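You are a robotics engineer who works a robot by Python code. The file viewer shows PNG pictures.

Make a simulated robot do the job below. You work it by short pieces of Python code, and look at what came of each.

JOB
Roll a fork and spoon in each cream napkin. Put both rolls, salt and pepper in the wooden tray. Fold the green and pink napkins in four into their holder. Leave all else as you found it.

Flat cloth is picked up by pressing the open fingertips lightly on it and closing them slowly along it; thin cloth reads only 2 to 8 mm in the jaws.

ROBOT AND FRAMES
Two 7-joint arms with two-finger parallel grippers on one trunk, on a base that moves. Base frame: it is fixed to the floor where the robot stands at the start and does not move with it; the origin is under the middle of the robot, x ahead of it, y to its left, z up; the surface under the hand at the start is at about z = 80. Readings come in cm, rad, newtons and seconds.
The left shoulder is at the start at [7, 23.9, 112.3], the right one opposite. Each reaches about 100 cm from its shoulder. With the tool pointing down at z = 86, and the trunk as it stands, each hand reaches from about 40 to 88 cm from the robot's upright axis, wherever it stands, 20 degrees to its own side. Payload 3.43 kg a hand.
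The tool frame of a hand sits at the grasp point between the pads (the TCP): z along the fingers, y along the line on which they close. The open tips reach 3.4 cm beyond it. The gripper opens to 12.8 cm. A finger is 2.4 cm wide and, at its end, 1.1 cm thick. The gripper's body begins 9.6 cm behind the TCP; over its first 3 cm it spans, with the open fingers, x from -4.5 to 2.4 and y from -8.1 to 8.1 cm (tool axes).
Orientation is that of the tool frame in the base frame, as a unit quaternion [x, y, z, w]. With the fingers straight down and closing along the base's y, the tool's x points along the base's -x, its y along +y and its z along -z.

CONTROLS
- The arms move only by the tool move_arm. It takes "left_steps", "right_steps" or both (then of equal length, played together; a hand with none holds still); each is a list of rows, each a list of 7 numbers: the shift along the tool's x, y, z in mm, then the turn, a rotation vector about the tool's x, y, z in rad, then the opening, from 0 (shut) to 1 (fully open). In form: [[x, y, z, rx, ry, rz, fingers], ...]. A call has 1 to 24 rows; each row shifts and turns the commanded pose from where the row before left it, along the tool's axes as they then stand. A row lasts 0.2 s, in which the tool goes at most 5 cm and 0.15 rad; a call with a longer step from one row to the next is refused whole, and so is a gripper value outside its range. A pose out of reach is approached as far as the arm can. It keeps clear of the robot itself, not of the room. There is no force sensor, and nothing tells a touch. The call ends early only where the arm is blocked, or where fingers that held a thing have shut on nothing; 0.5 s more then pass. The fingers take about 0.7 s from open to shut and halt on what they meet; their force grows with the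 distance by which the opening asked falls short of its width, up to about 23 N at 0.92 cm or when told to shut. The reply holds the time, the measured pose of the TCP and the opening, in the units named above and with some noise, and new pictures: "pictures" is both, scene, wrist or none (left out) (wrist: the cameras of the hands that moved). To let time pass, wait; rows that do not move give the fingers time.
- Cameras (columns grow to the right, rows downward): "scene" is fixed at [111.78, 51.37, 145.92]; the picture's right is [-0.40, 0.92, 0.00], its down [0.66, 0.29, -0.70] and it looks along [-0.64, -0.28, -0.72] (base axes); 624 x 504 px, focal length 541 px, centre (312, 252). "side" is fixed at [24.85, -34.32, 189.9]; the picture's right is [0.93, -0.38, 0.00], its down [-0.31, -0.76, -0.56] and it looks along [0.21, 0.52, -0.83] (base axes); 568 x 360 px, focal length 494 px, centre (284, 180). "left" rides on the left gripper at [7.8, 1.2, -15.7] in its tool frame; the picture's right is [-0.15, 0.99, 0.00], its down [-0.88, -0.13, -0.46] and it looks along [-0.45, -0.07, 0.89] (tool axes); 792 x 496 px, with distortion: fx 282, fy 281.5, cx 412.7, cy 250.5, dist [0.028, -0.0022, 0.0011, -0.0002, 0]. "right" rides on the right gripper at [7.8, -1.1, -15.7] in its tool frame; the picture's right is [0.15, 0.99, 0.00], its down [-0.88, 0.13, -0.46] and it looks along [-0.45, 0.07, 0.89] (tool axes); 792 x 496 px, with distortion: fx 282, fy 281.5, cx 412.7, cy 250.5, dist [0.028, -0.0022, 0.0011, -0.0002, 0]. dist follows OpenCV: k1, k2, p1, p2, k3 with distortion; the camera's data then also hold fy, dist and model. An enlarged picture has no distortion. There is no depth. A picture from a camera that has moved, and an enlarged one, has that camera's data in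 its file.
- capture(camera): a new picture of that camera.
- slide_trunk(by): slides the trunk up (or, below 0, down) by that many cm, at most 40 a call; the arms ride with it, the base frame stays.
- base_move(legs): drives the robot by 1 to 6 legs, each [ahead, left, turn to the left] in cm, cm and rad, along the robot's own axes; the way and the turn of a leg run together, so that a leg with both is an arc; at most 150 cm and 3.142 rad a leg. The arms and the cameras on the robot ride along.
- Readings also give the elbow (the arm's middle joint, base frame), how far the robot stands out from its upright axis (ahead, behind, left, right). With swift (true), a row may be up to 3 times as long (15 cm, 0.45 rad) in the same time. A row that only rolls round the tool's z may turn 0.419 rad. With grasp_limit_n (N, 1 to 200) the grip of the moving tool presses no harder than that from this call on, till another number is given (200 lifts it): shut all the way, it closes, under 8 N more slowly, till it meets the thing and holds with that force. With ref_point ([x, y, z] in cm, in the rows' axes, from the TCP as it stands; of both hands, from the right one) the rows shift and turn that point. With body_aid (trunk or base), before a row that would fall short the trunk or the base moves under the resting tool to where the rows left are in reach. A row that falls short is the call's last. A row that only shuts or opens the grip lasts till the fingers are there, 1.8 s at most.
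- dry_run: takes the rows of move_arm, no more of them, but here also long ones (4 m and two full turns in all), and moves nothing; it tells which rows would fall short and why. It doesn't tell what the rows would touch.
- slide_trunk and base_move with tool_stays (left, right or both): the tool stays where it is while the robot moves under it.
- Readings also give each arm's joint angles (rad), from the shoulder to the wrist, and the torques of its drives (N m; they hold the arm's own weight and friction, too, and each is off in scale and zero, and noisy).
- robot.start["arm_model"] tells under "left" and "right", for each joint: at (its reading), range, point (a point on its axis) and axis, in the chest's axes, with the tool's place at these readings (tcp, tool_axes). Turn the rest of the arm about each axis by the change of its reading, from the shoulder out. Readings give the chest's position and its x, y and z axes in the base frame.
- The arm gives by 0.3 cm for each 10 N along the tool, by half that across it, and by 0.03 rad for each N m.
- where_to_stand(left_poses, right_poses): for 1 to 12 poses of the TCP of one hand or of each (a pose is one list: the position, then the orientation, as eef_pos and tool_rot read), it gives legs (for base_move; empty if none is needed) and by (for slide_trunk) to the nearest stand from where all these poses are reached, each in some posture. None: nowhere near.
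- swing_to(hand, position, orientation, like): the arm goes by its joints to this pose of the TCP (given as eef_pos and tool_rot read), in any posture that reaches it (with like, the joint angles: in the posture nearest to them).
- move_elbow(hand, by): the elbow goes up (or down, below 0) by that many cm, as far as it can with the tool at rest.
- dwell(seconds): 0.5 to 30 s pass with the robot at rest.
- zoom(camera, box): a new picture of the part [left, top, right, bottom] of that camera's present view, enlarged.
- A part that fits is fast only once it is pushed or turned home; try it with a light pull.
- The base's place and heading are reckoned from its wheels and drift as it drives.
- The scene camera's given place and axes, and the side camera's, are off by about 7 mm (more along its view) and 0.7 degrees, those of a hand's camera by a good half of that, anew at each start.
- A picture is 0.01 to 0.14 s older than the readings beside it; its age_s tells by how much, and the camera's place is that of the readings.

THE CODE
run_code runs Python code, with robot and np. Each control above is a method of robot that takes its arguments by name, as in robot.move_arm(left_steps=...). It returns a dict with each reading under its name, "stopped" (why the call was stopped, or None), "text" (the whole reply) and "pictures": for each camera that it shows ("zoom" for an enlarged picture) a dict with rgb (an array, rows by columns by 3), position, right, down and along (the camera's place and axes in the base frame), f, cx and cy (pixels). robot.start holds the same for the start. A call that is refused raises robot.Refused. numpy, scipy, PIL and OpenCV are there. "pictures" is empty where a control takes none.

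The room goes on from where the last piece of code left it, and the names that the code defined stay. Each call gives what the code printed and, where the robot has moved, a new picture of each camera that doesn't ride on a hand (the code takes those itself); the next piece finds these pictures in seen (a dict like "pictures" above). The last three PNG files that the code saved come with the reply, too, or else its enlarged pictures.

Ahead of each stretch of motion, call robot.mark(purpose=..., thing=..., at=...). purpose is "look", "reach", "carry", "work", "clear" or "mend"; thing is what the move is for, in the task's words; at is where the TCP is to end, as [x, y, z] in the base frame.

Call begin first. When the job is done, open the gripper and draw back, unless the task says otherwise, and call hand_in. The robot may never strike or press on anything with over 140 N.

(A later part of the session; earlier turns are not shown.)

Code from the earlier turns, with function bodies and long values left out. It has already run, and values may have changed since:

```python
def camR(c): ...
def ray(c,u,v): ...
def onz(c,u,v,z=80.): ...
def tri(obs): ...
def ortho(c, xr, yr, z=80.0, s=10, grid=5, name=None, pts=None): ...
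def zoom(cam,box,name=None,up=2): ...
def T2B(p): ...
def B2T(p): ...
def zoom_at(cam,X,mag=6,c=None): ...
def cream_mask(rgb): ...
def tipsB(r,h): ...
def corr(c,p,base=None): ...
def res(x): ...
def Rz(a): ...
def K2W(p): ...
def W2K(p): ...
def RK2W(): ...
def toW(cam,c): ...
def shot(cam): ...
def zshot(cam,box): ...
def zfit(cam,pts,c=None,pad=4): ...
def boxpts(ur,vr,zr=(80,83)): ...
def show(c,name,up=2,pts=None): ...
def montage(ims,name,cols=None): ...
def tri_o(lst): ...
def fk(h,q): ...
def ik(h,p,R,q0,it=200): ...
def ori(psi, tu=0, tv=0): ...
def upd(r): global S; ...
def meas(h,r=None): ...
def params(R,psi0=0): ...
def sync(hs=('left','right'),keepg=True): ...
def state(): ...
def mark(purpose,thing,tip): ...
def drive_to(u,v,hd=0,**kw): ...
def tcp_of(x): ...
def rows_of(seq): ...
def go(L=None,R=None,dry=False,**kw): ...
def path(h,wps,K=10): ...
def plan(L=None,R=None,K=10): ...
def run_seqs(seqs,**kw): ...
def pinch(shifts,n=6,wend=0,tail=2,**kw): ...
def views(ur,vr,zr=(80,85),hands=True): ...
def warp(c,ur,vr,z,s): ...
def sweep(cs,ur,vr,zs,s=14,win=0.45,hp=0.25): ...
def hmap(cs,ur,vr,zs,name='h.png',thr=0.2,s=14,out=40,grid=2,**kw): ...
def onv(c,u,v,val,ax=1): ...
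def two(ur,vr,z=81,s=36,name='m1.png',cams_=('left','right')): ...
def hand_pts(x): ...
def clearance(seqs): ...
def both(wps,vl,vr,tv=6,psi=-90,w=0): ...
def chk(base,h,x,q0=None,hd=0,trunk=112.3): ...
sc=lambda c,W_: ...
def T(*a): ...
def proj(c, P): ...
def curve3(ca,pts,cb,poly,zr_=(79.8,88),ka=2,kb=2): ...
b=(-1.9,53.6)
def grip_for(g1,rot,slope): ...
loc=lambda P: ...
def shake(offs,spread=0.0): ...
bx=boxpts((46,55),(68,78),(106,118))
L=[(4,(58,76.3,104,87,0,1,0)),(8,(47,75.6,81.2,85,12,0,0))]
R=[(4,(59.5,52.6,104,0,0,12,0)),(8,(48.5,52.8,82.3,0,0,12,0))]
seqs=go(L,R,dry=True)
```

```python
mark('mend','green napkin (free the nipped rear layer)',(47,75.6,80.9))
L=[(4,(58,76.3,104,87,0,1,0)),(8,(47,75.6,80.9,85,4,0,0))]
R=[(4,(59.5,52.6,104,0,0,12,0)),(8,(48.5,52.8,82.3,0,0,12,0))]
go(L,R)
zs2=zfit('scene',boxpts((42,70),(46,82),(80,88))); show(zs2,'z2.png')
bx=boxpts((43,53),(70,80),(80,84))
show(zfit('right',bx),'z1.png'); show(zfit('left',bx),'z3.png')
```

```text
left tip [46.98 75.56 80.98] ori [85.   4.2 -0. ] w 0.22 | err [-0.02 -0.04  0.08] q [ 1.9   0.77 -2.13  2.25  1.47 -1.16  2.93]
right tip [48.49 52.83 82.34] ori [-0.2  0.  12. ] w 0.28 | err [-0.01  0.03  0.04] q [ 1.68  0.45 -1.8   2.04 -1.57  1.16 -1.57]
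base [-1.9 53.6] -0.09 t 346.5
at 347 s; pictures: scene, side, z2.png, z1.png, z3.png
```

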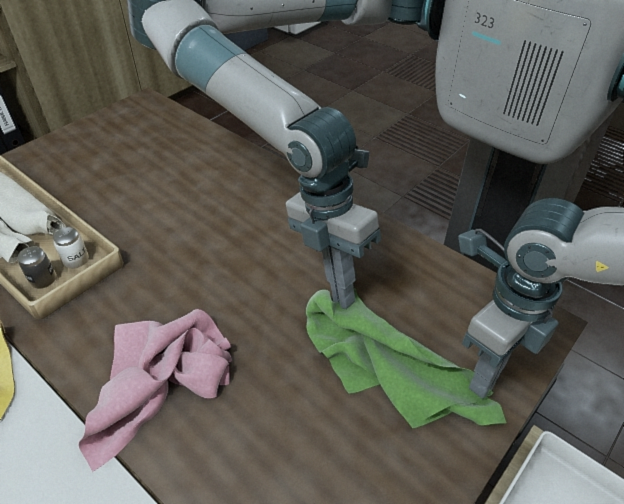

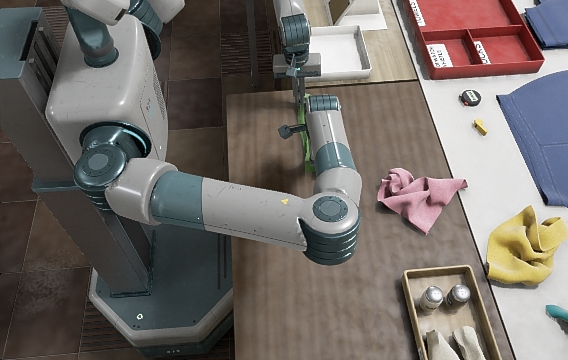

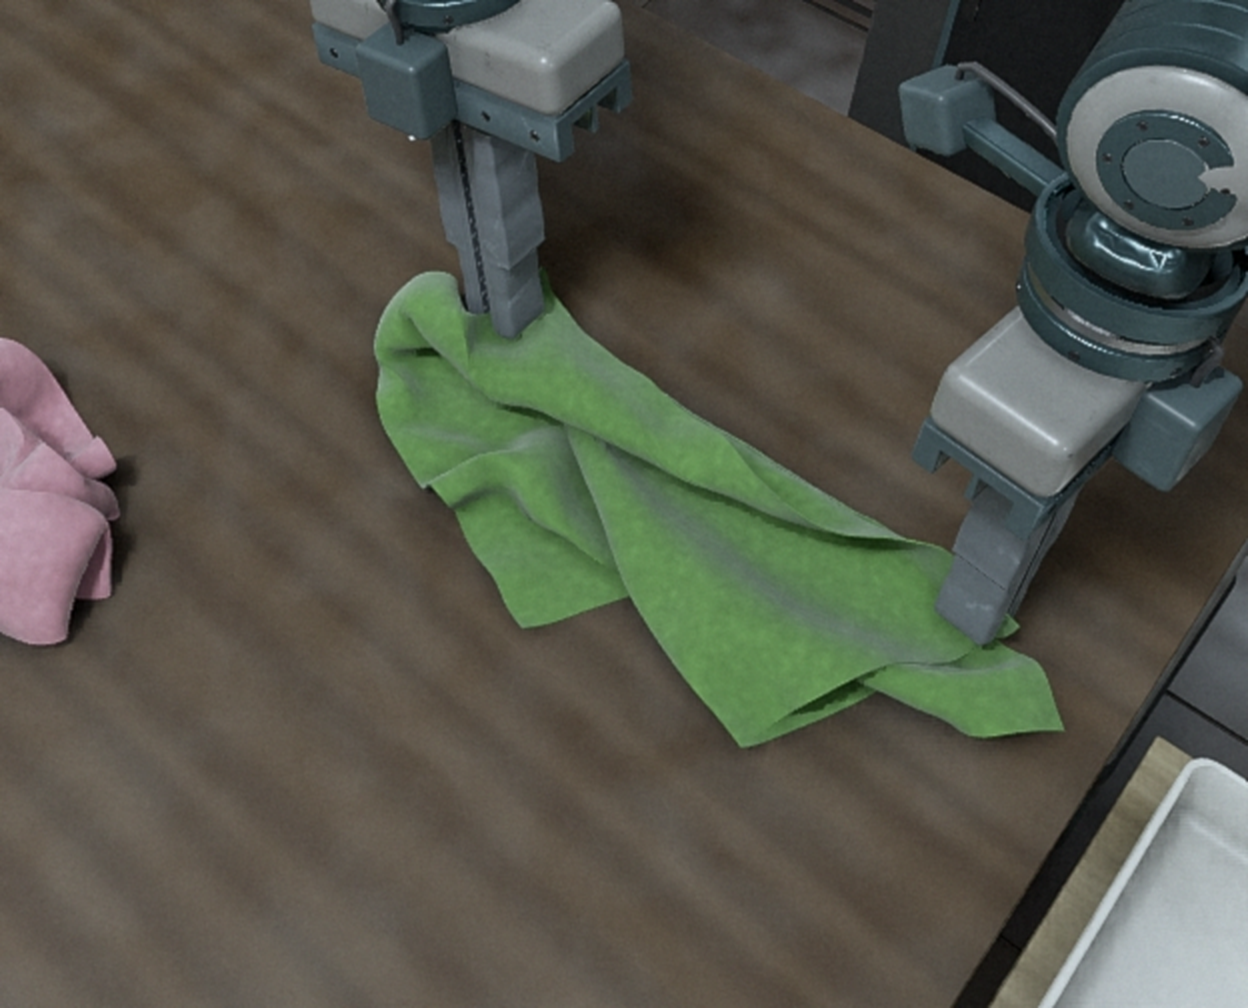

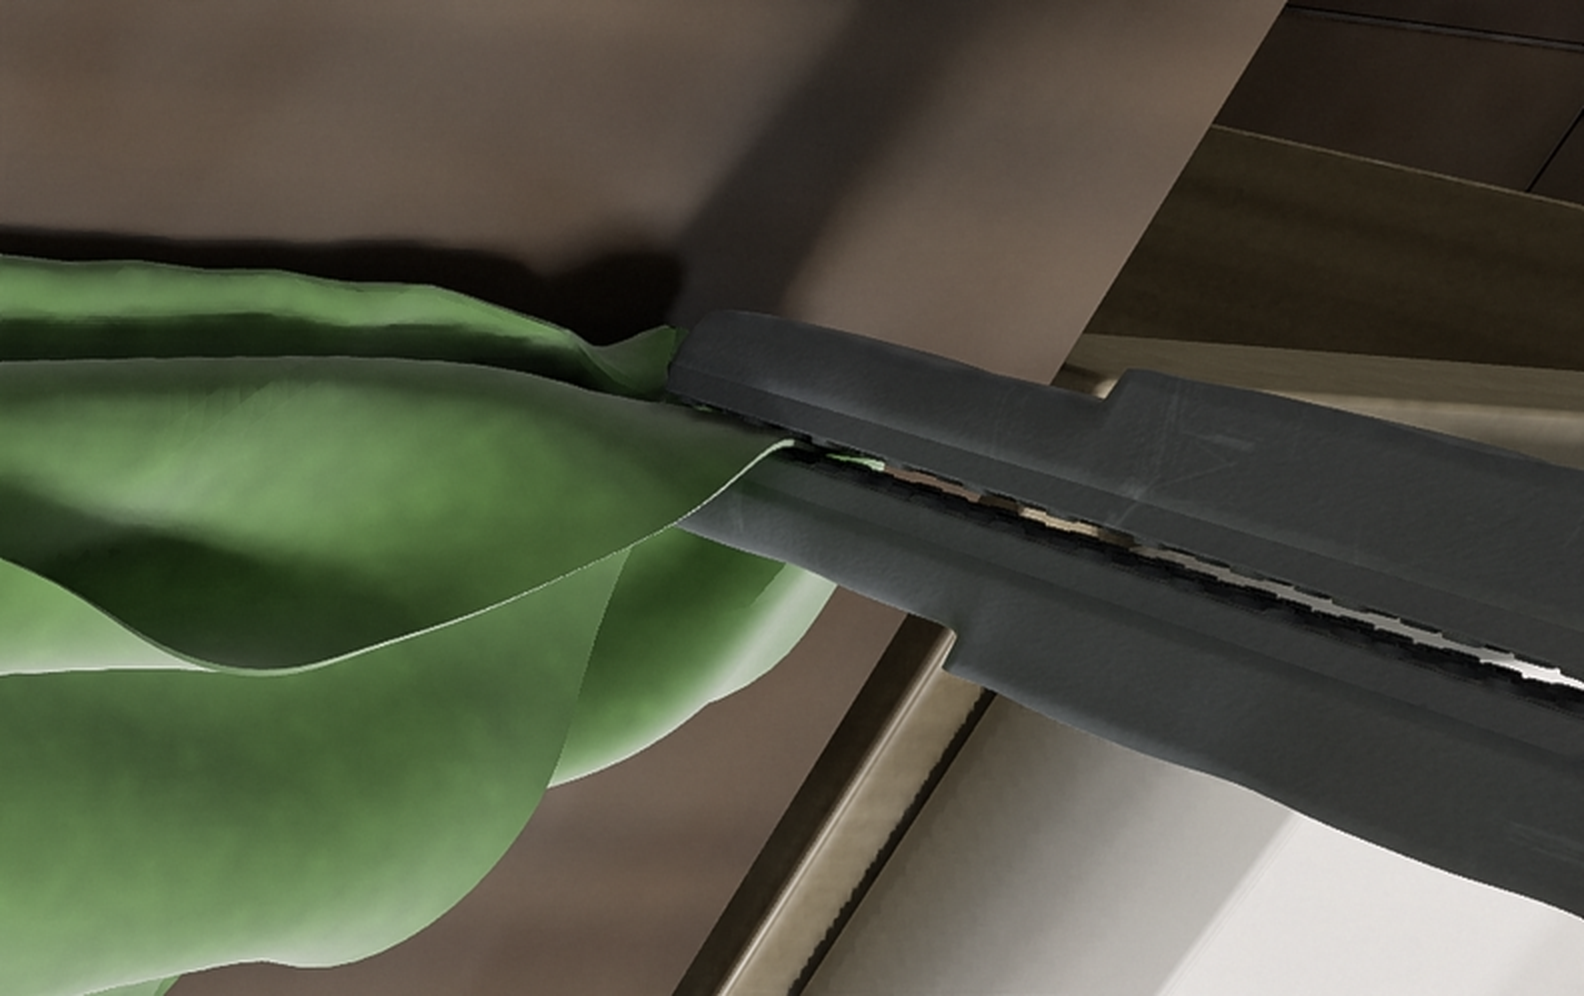

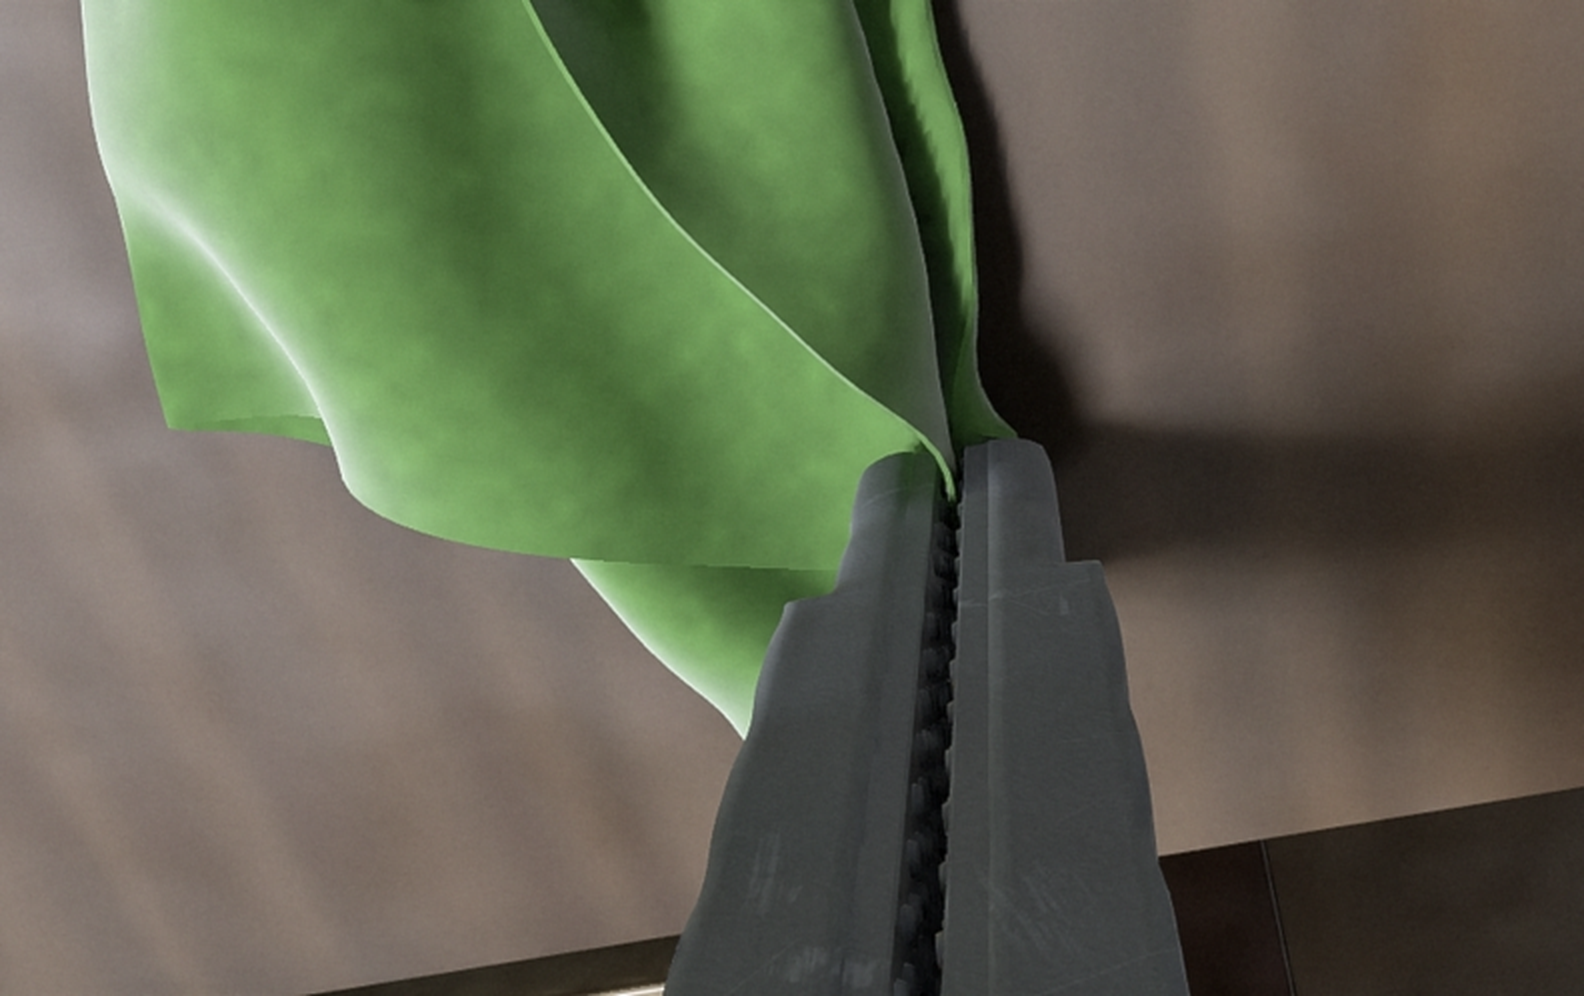

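```python
go([(1,(46.8,75.6,80.9,85,4,0,1.3))],None)
show(zfit('right',bx),'z1.png'); show(zfit('left',bx),'z3.png'); show(zfit('scene',bx),'z2.png')
```

```text
left tip [46.75 75.64 80.86] ori [85.   4.2  0. ] w 1.31 | err [-0.05  0.04 -0.04] q [ 1.9   0.77 -2.13  2.26  1.47 -1.17  2.94]
right tip [48.5  52.83 82.36] ori [-0.1  0.  12. ] w 0.28 | err [-0.    0.03  0.06] q [ 1.68  0.45 -1.8   2.04 -1.57  1.16 -1.57]
base [-1.9 53.6] -0.09 t 347.4
at 347 s; pictures: scene, side, z1.png, z3.png, z2.png
```

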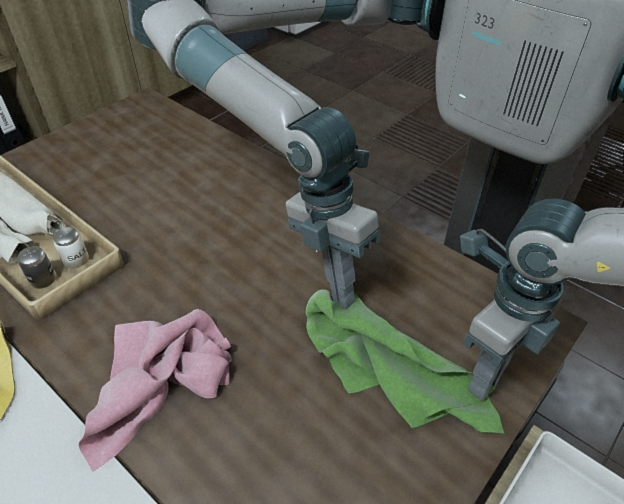

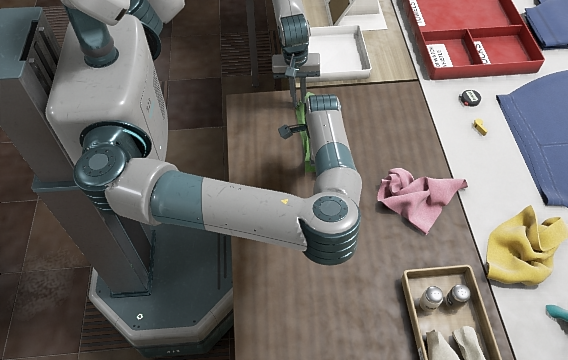

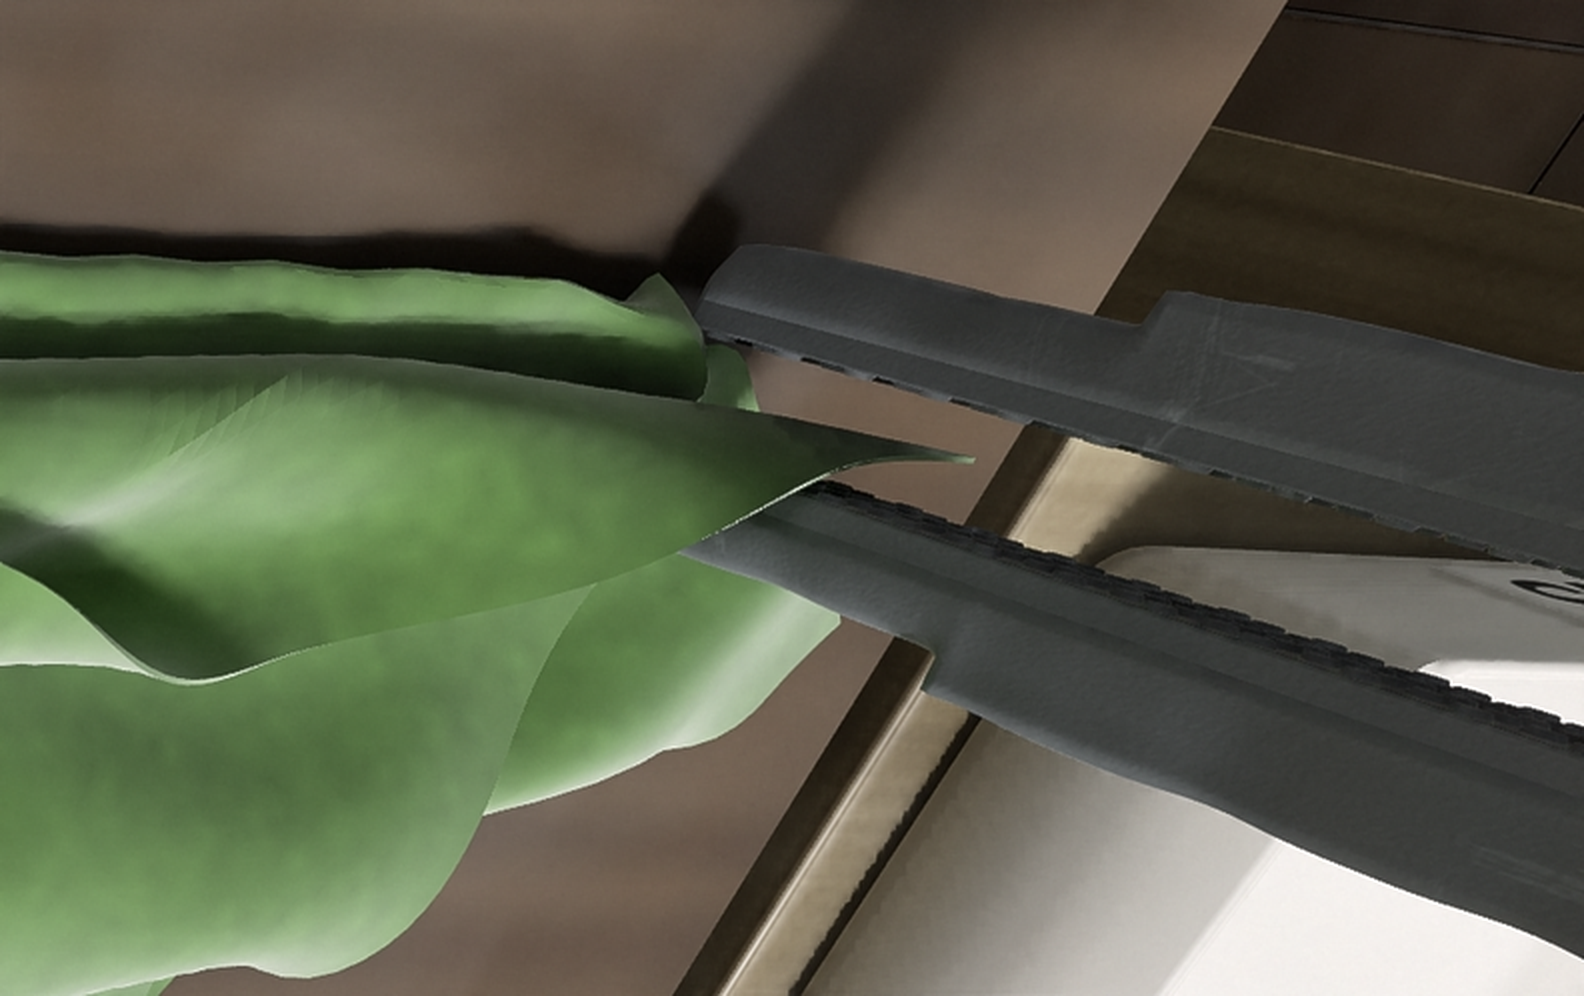

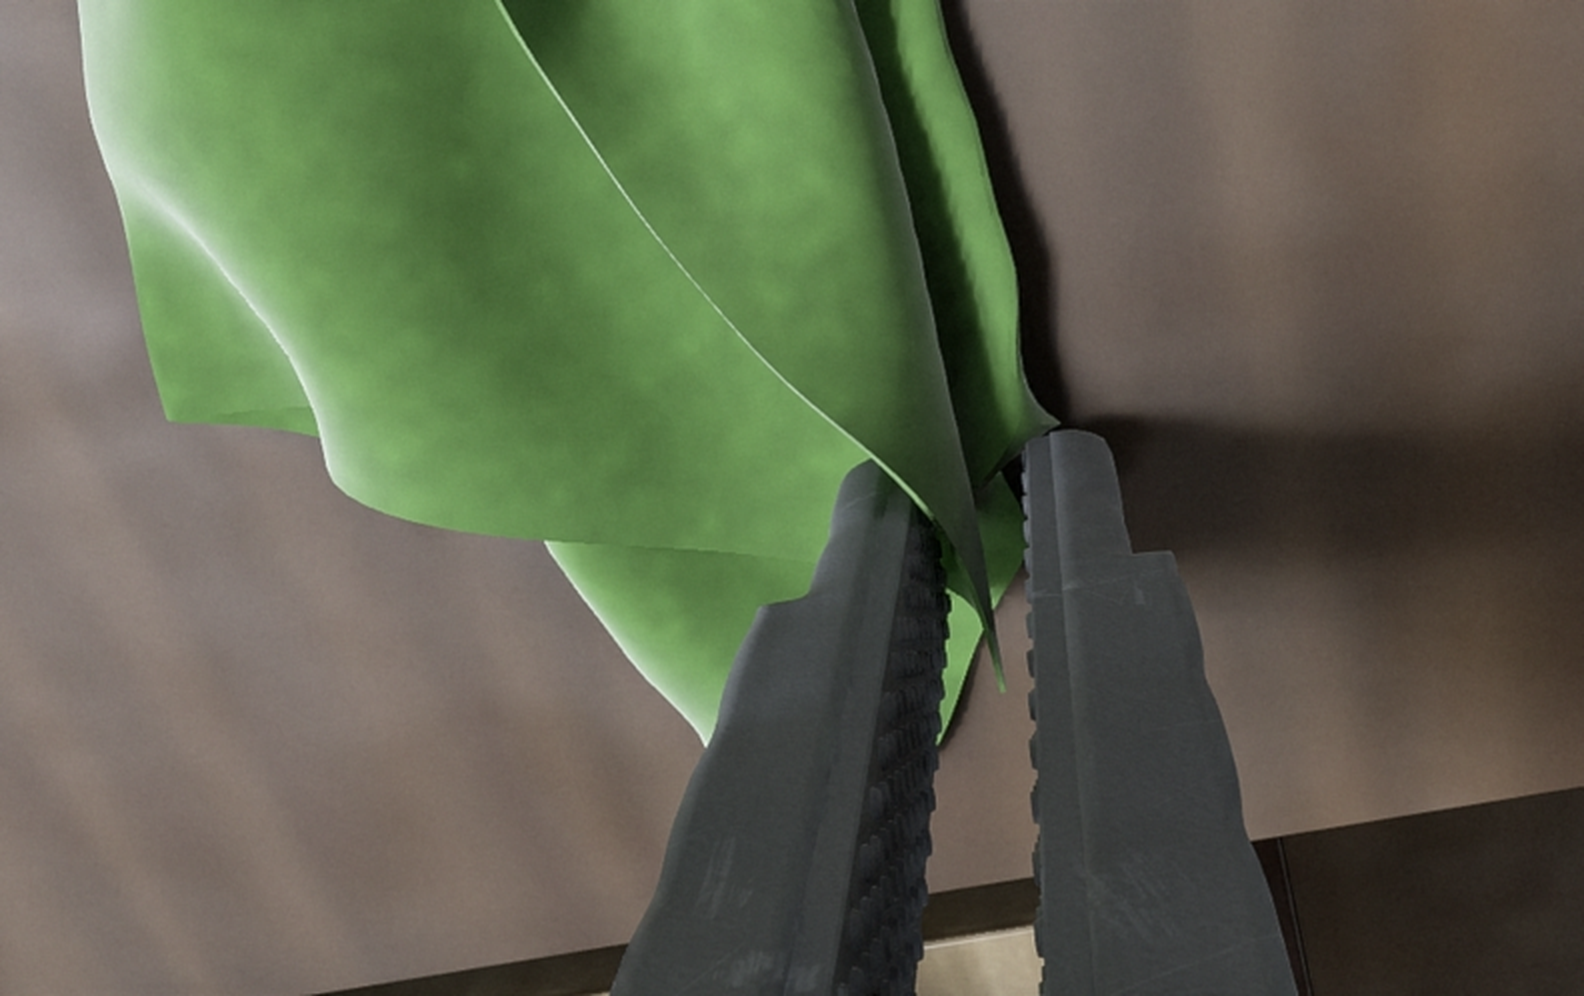

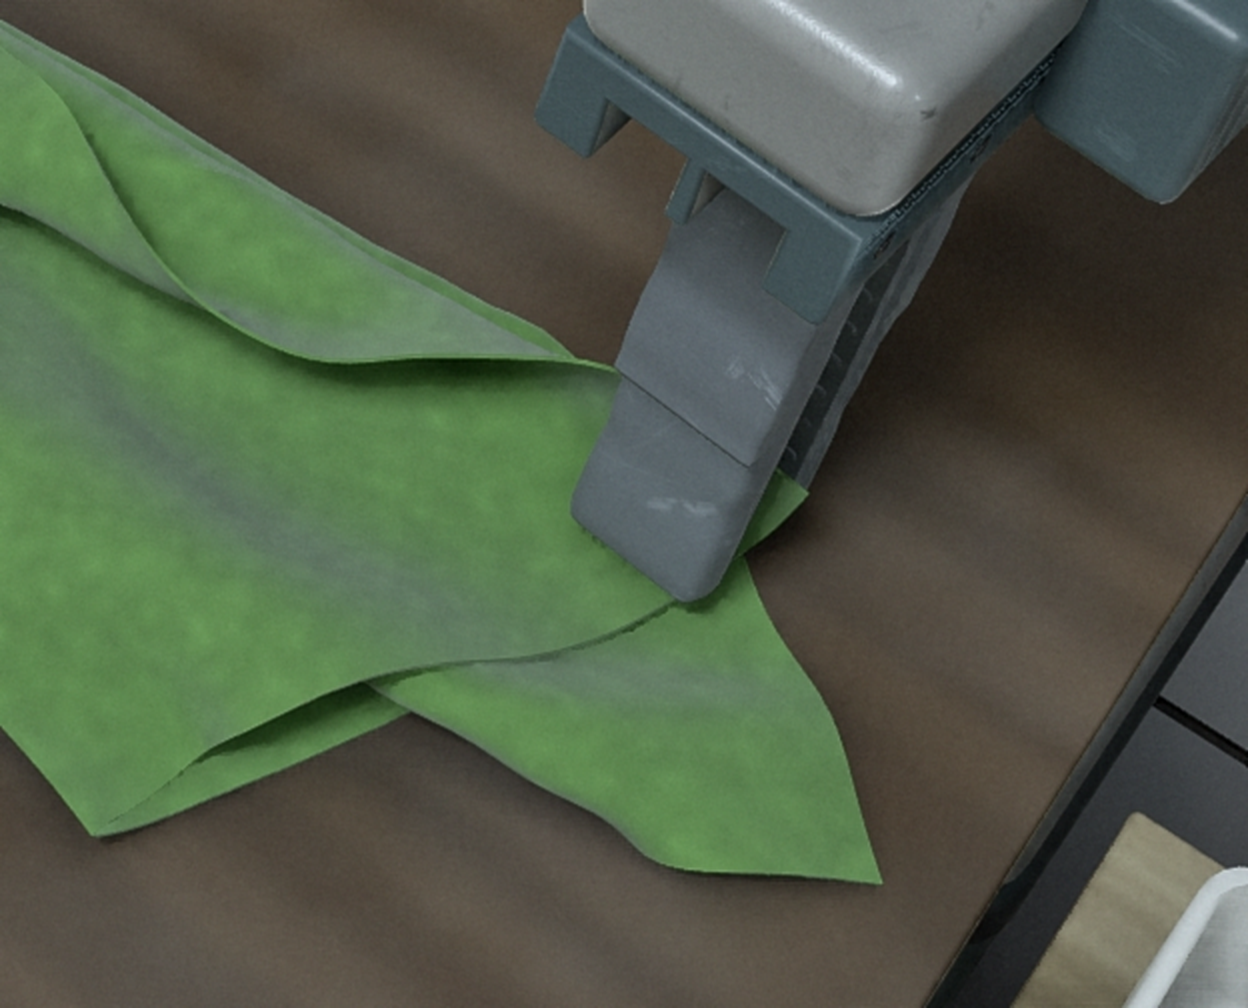

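```python
go([(1,(46.95,75.85,81.3,85,4,0,1.3))],None)
go([(1,(None,None,None,None,None,None,0))],None,grasp_limit_n=15)
show(zfit('right',bx),'z1.png'); show(zfit('left',bx),'z3.png')
```

```text
left tip [46.85 75.84 81.22] ori [85.   4.1 -0. ] w 1.31 | err [-0.1  -0.01 -0.08] q [ 1.91  0.78 -2.12  2.25  1.48 -1.17  2.93]
right tip [48.5  52.83 82.36] ori [-0.1  0.  12. ] w 0.28 | err [-0.    0.03  0.06] q [ 1.68  0.45 -1.8   2.04 -1.57  1.16 -1.57]
base [-1.9 53.6] -0.09 t 348.0
left tip [46.91 75.81 81.25] ori [85.   3.8 -0.2] w 0.19 | err [-0.04 -0.04 -0.05] q [ 1.91  0.78 -2.12  2.25  1.49 -1.17  2.92]
right tip [48.5  52.83 82.35] ori [-0.1  0.  12. ] w 0.28 | err [-0.    0.03  0.05] q [ 1.68  0.45 -1.8   2.04 -1.57  1.16 -1.57]
base [-1.9 53.6] -0.09 t 349.2
at 349 s; pictures: scene, side, z1.png, z3.png
```

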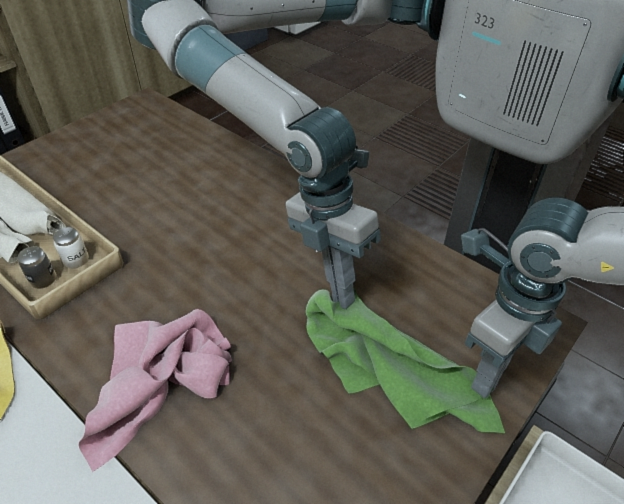

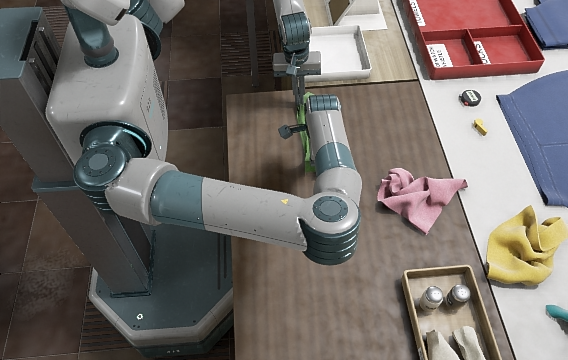

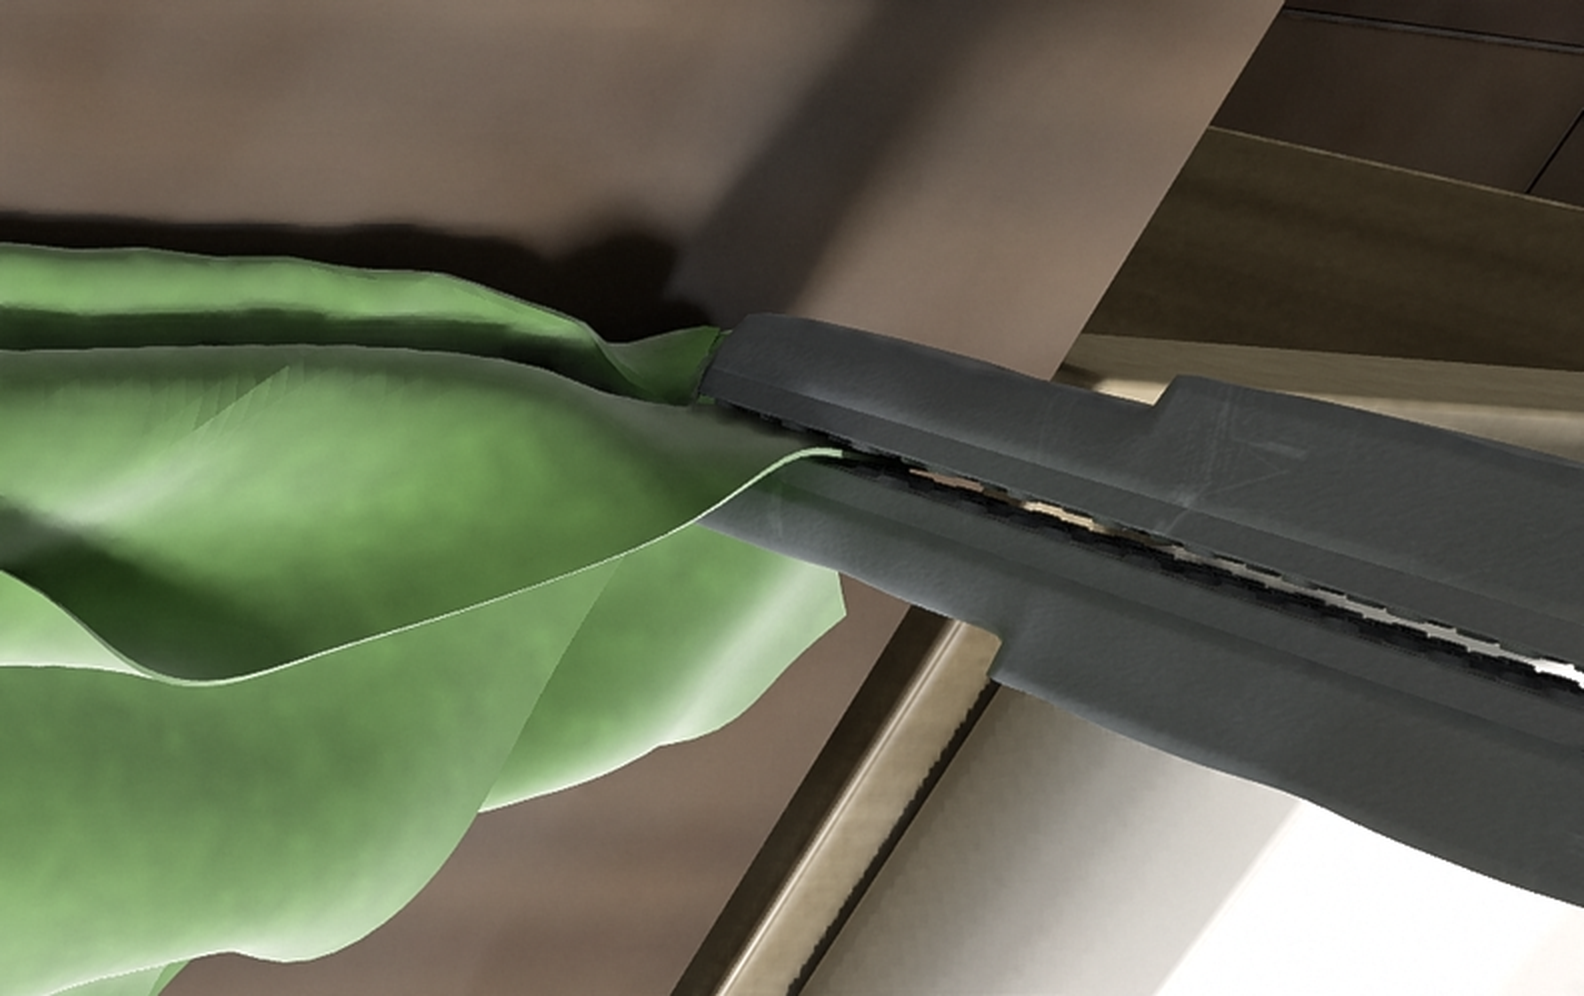

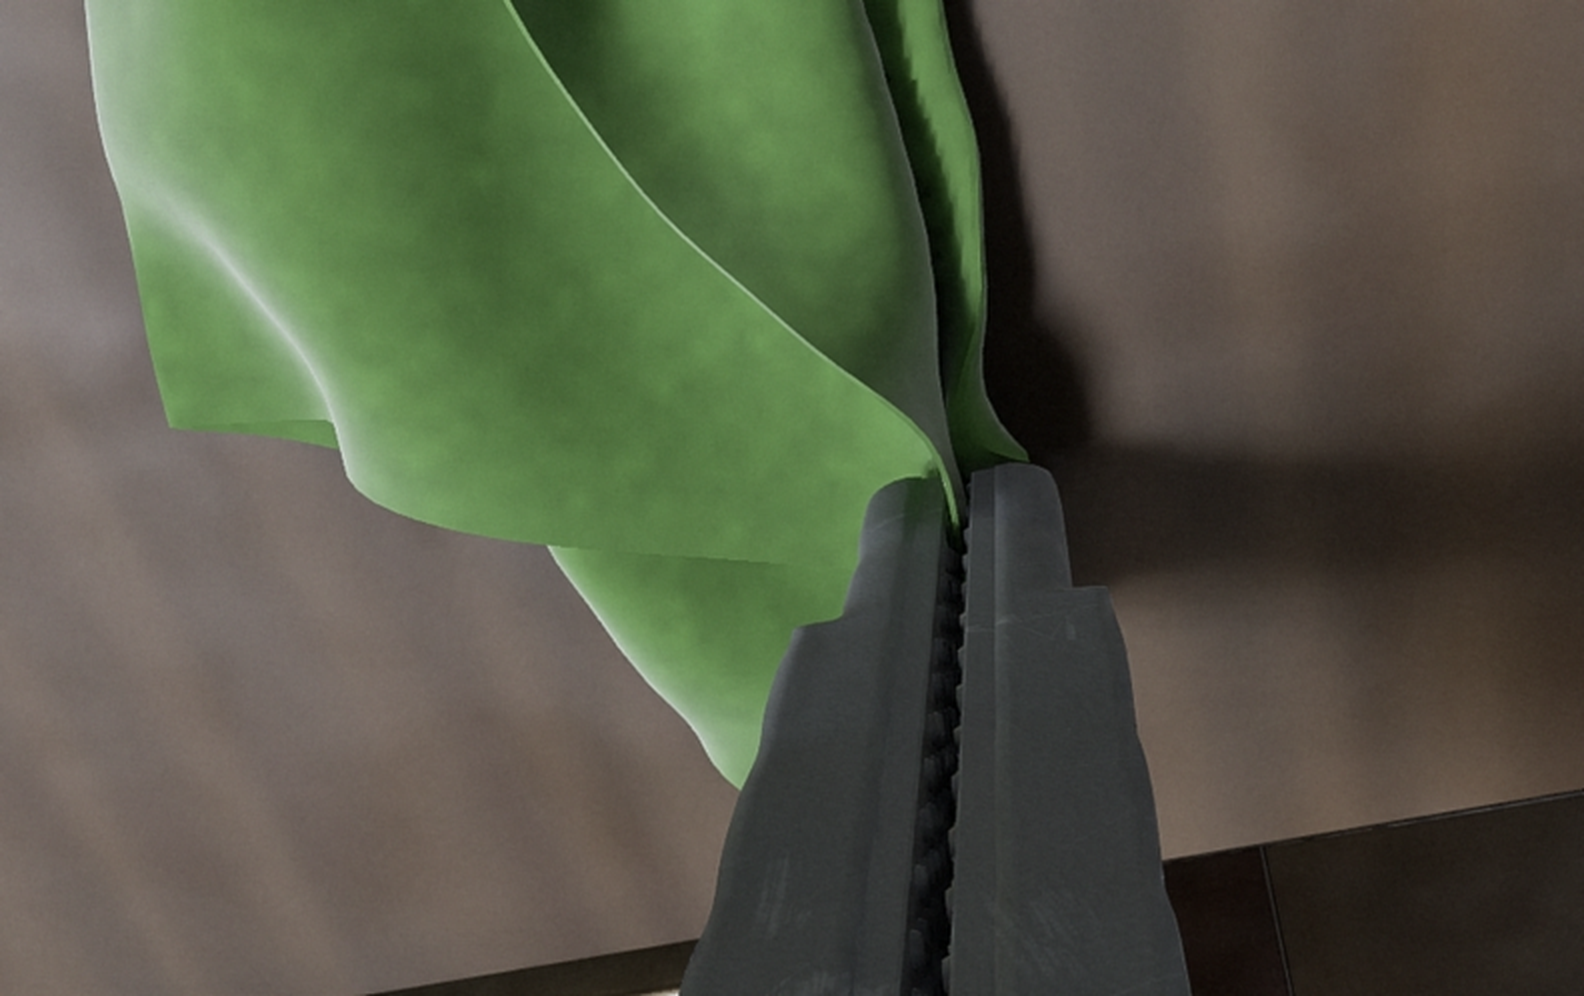

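```python
go([(1,(46.95,75.85,81.3,85,4,0,1.3))],None)
go([(2,(47.1,76.7,81.45,85,4,0,1.3))],None)
show(zfit('right',bx),'z1.png'); show(zfit('left',bx),'z3.png'); show(zfit('scene',bx),'z2.png')
```

```text
left tip [46.85 75.88 81.25] ori [85.   3.8 -0.2] w 1.3 | err [-0.1   0.03 -0.05] q [ 1.91  0.78 -2.12  2.25  1.49 -1.17  2.92]
right tip [48.5  52.83 82.35] ori [-0.1  0.  12. ] w 0.28 | err [-0.    0.03  0.05] q [ 1.68  0.45 -1.8   2.04 -1.57  1.16 -1.57]
base [-1.9 53.6] -0.09 t 349.8
left tip [47.08 76.67 81.36] ori [85.   3.8 -0.2] w 1.3 | err [-0.02 -0.03 -0.09] q [ 1.91  0.8  -2.13  2.24  1.49 -1.17  2.89]
right tip [48.51 52.82 82.35] ori [-0.1  0.  12. ] w 0.28 | err [0.01 0.02 0.05] q [ 1.68  0.45 -1.8   2.04 -1.57  1.16 -1.57]
base [-1.9 53.6] -0.09 t 350.9
at 351 s; pictures: scene, side, z1.png, z3.png, z2.png
```

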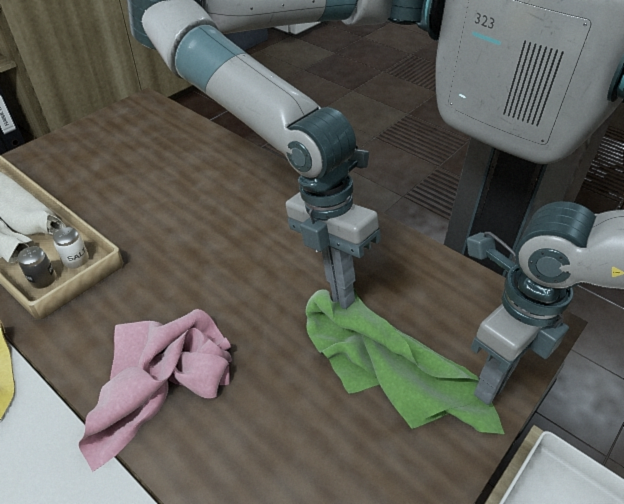

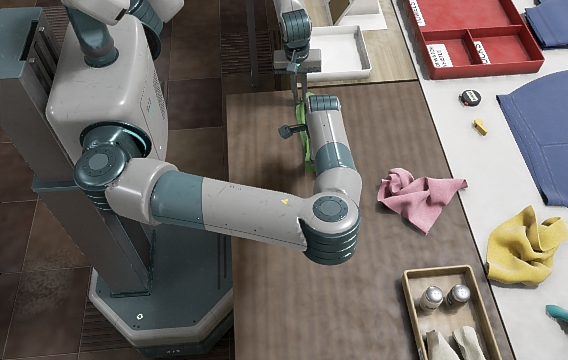

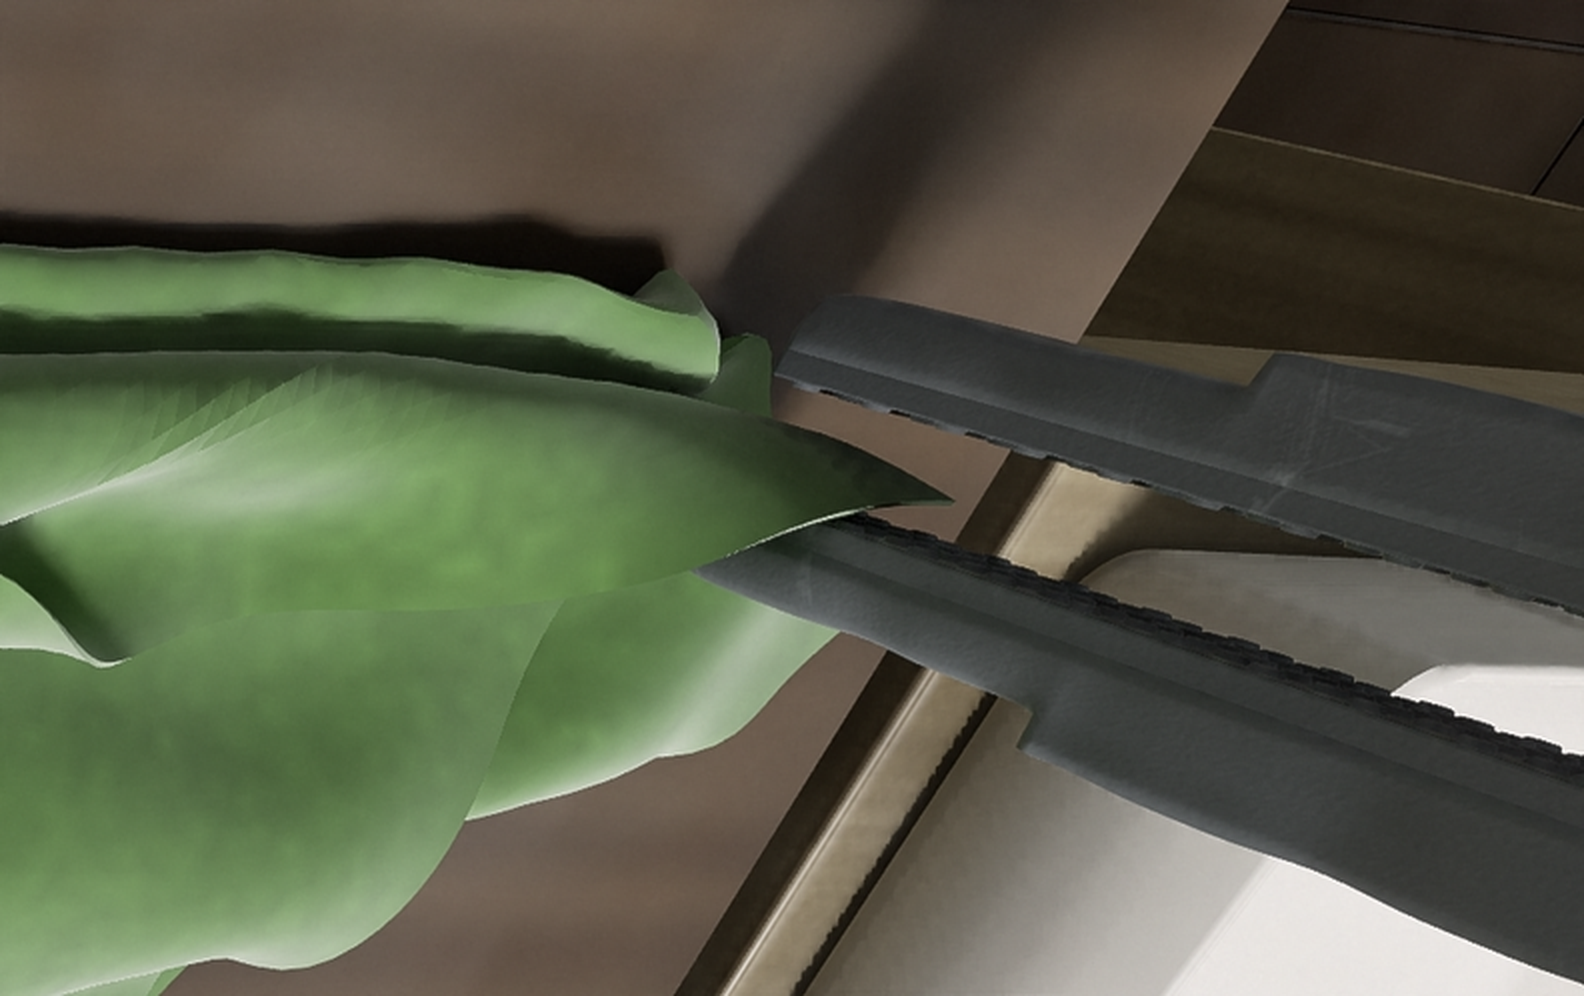

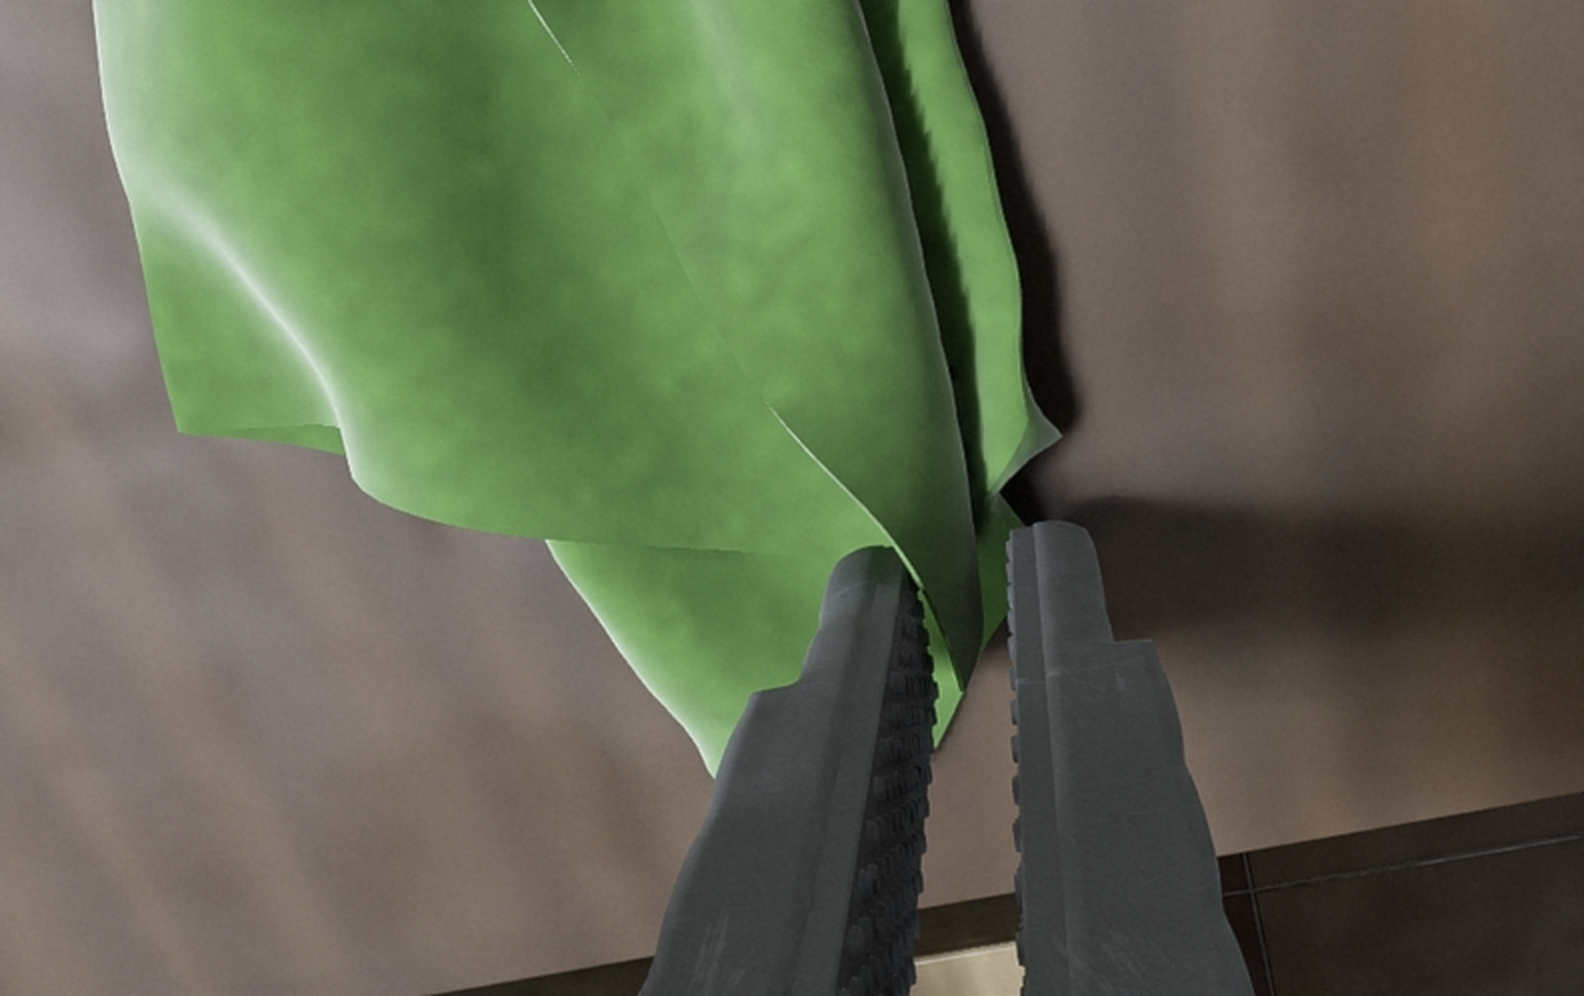

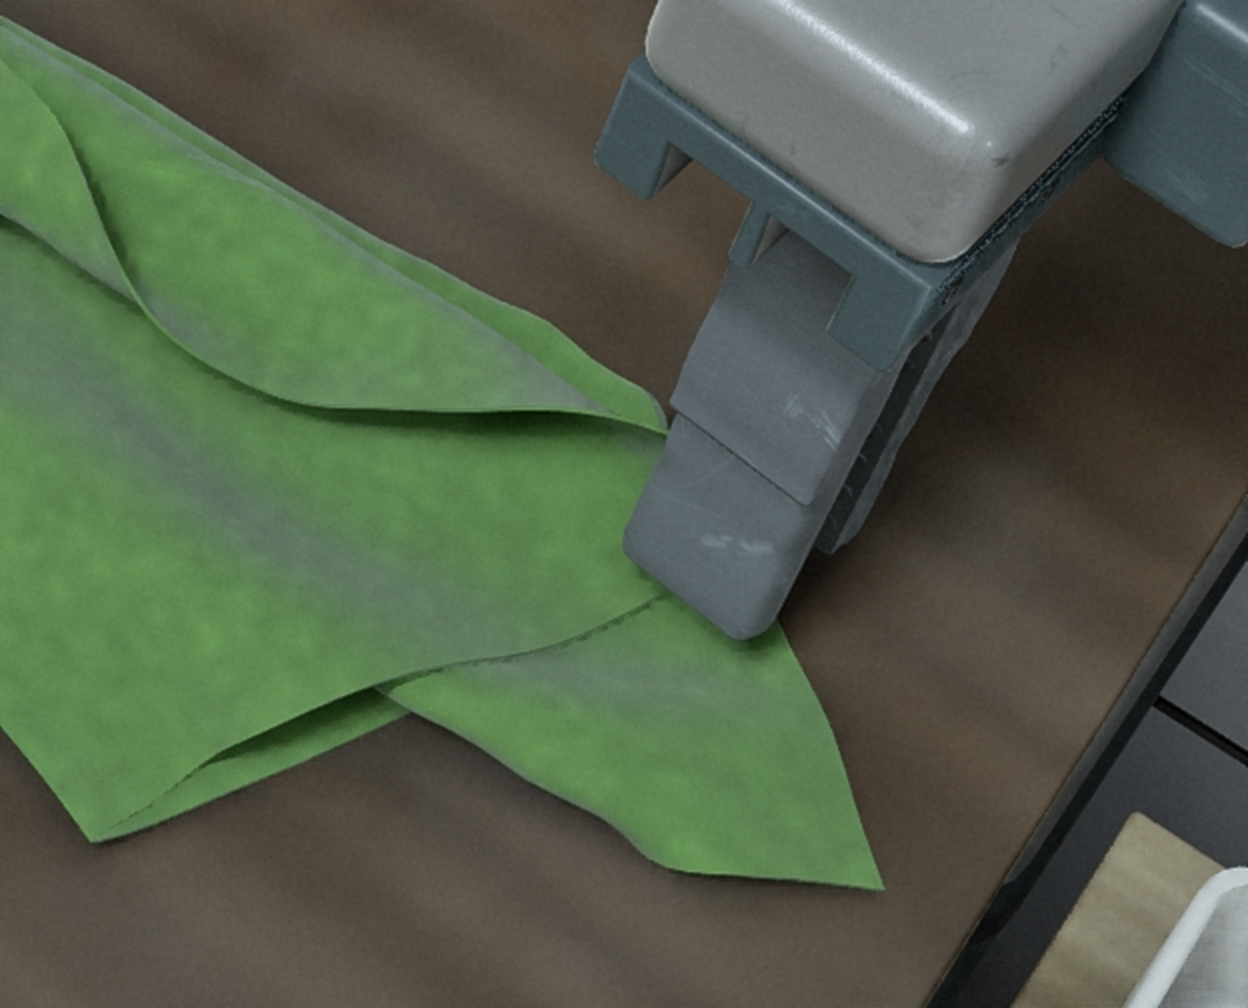

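```python
go([(1,(None,None,None,None,None,None,0))],None,grasp_limit_n=15)
show(zfit('right',bx),'z1.png'); show(zfit('left',bx),'z3.png')
```

```text
left tip [47.1  76.69 81.37] ori [85.   4.1 -0. ] w 0.18 | err [ 0.   -0.01 -0.08] q [ 1.91  0.8  -2.13  2.25  1.49 -1.18  2.89]
right tip [48.51 52.83 82.35] ori [-0.1  0.  12. ] w 0.28 | err [0.01 0.03 0.05] q [ 1.68  0.45 -1.8   2.04 -1.57  1.16 -1.57]
base [-1.9 53.6] -0.09 t 352.1
at 352 s; pictures: scene, side, z1.png, z3.png
```

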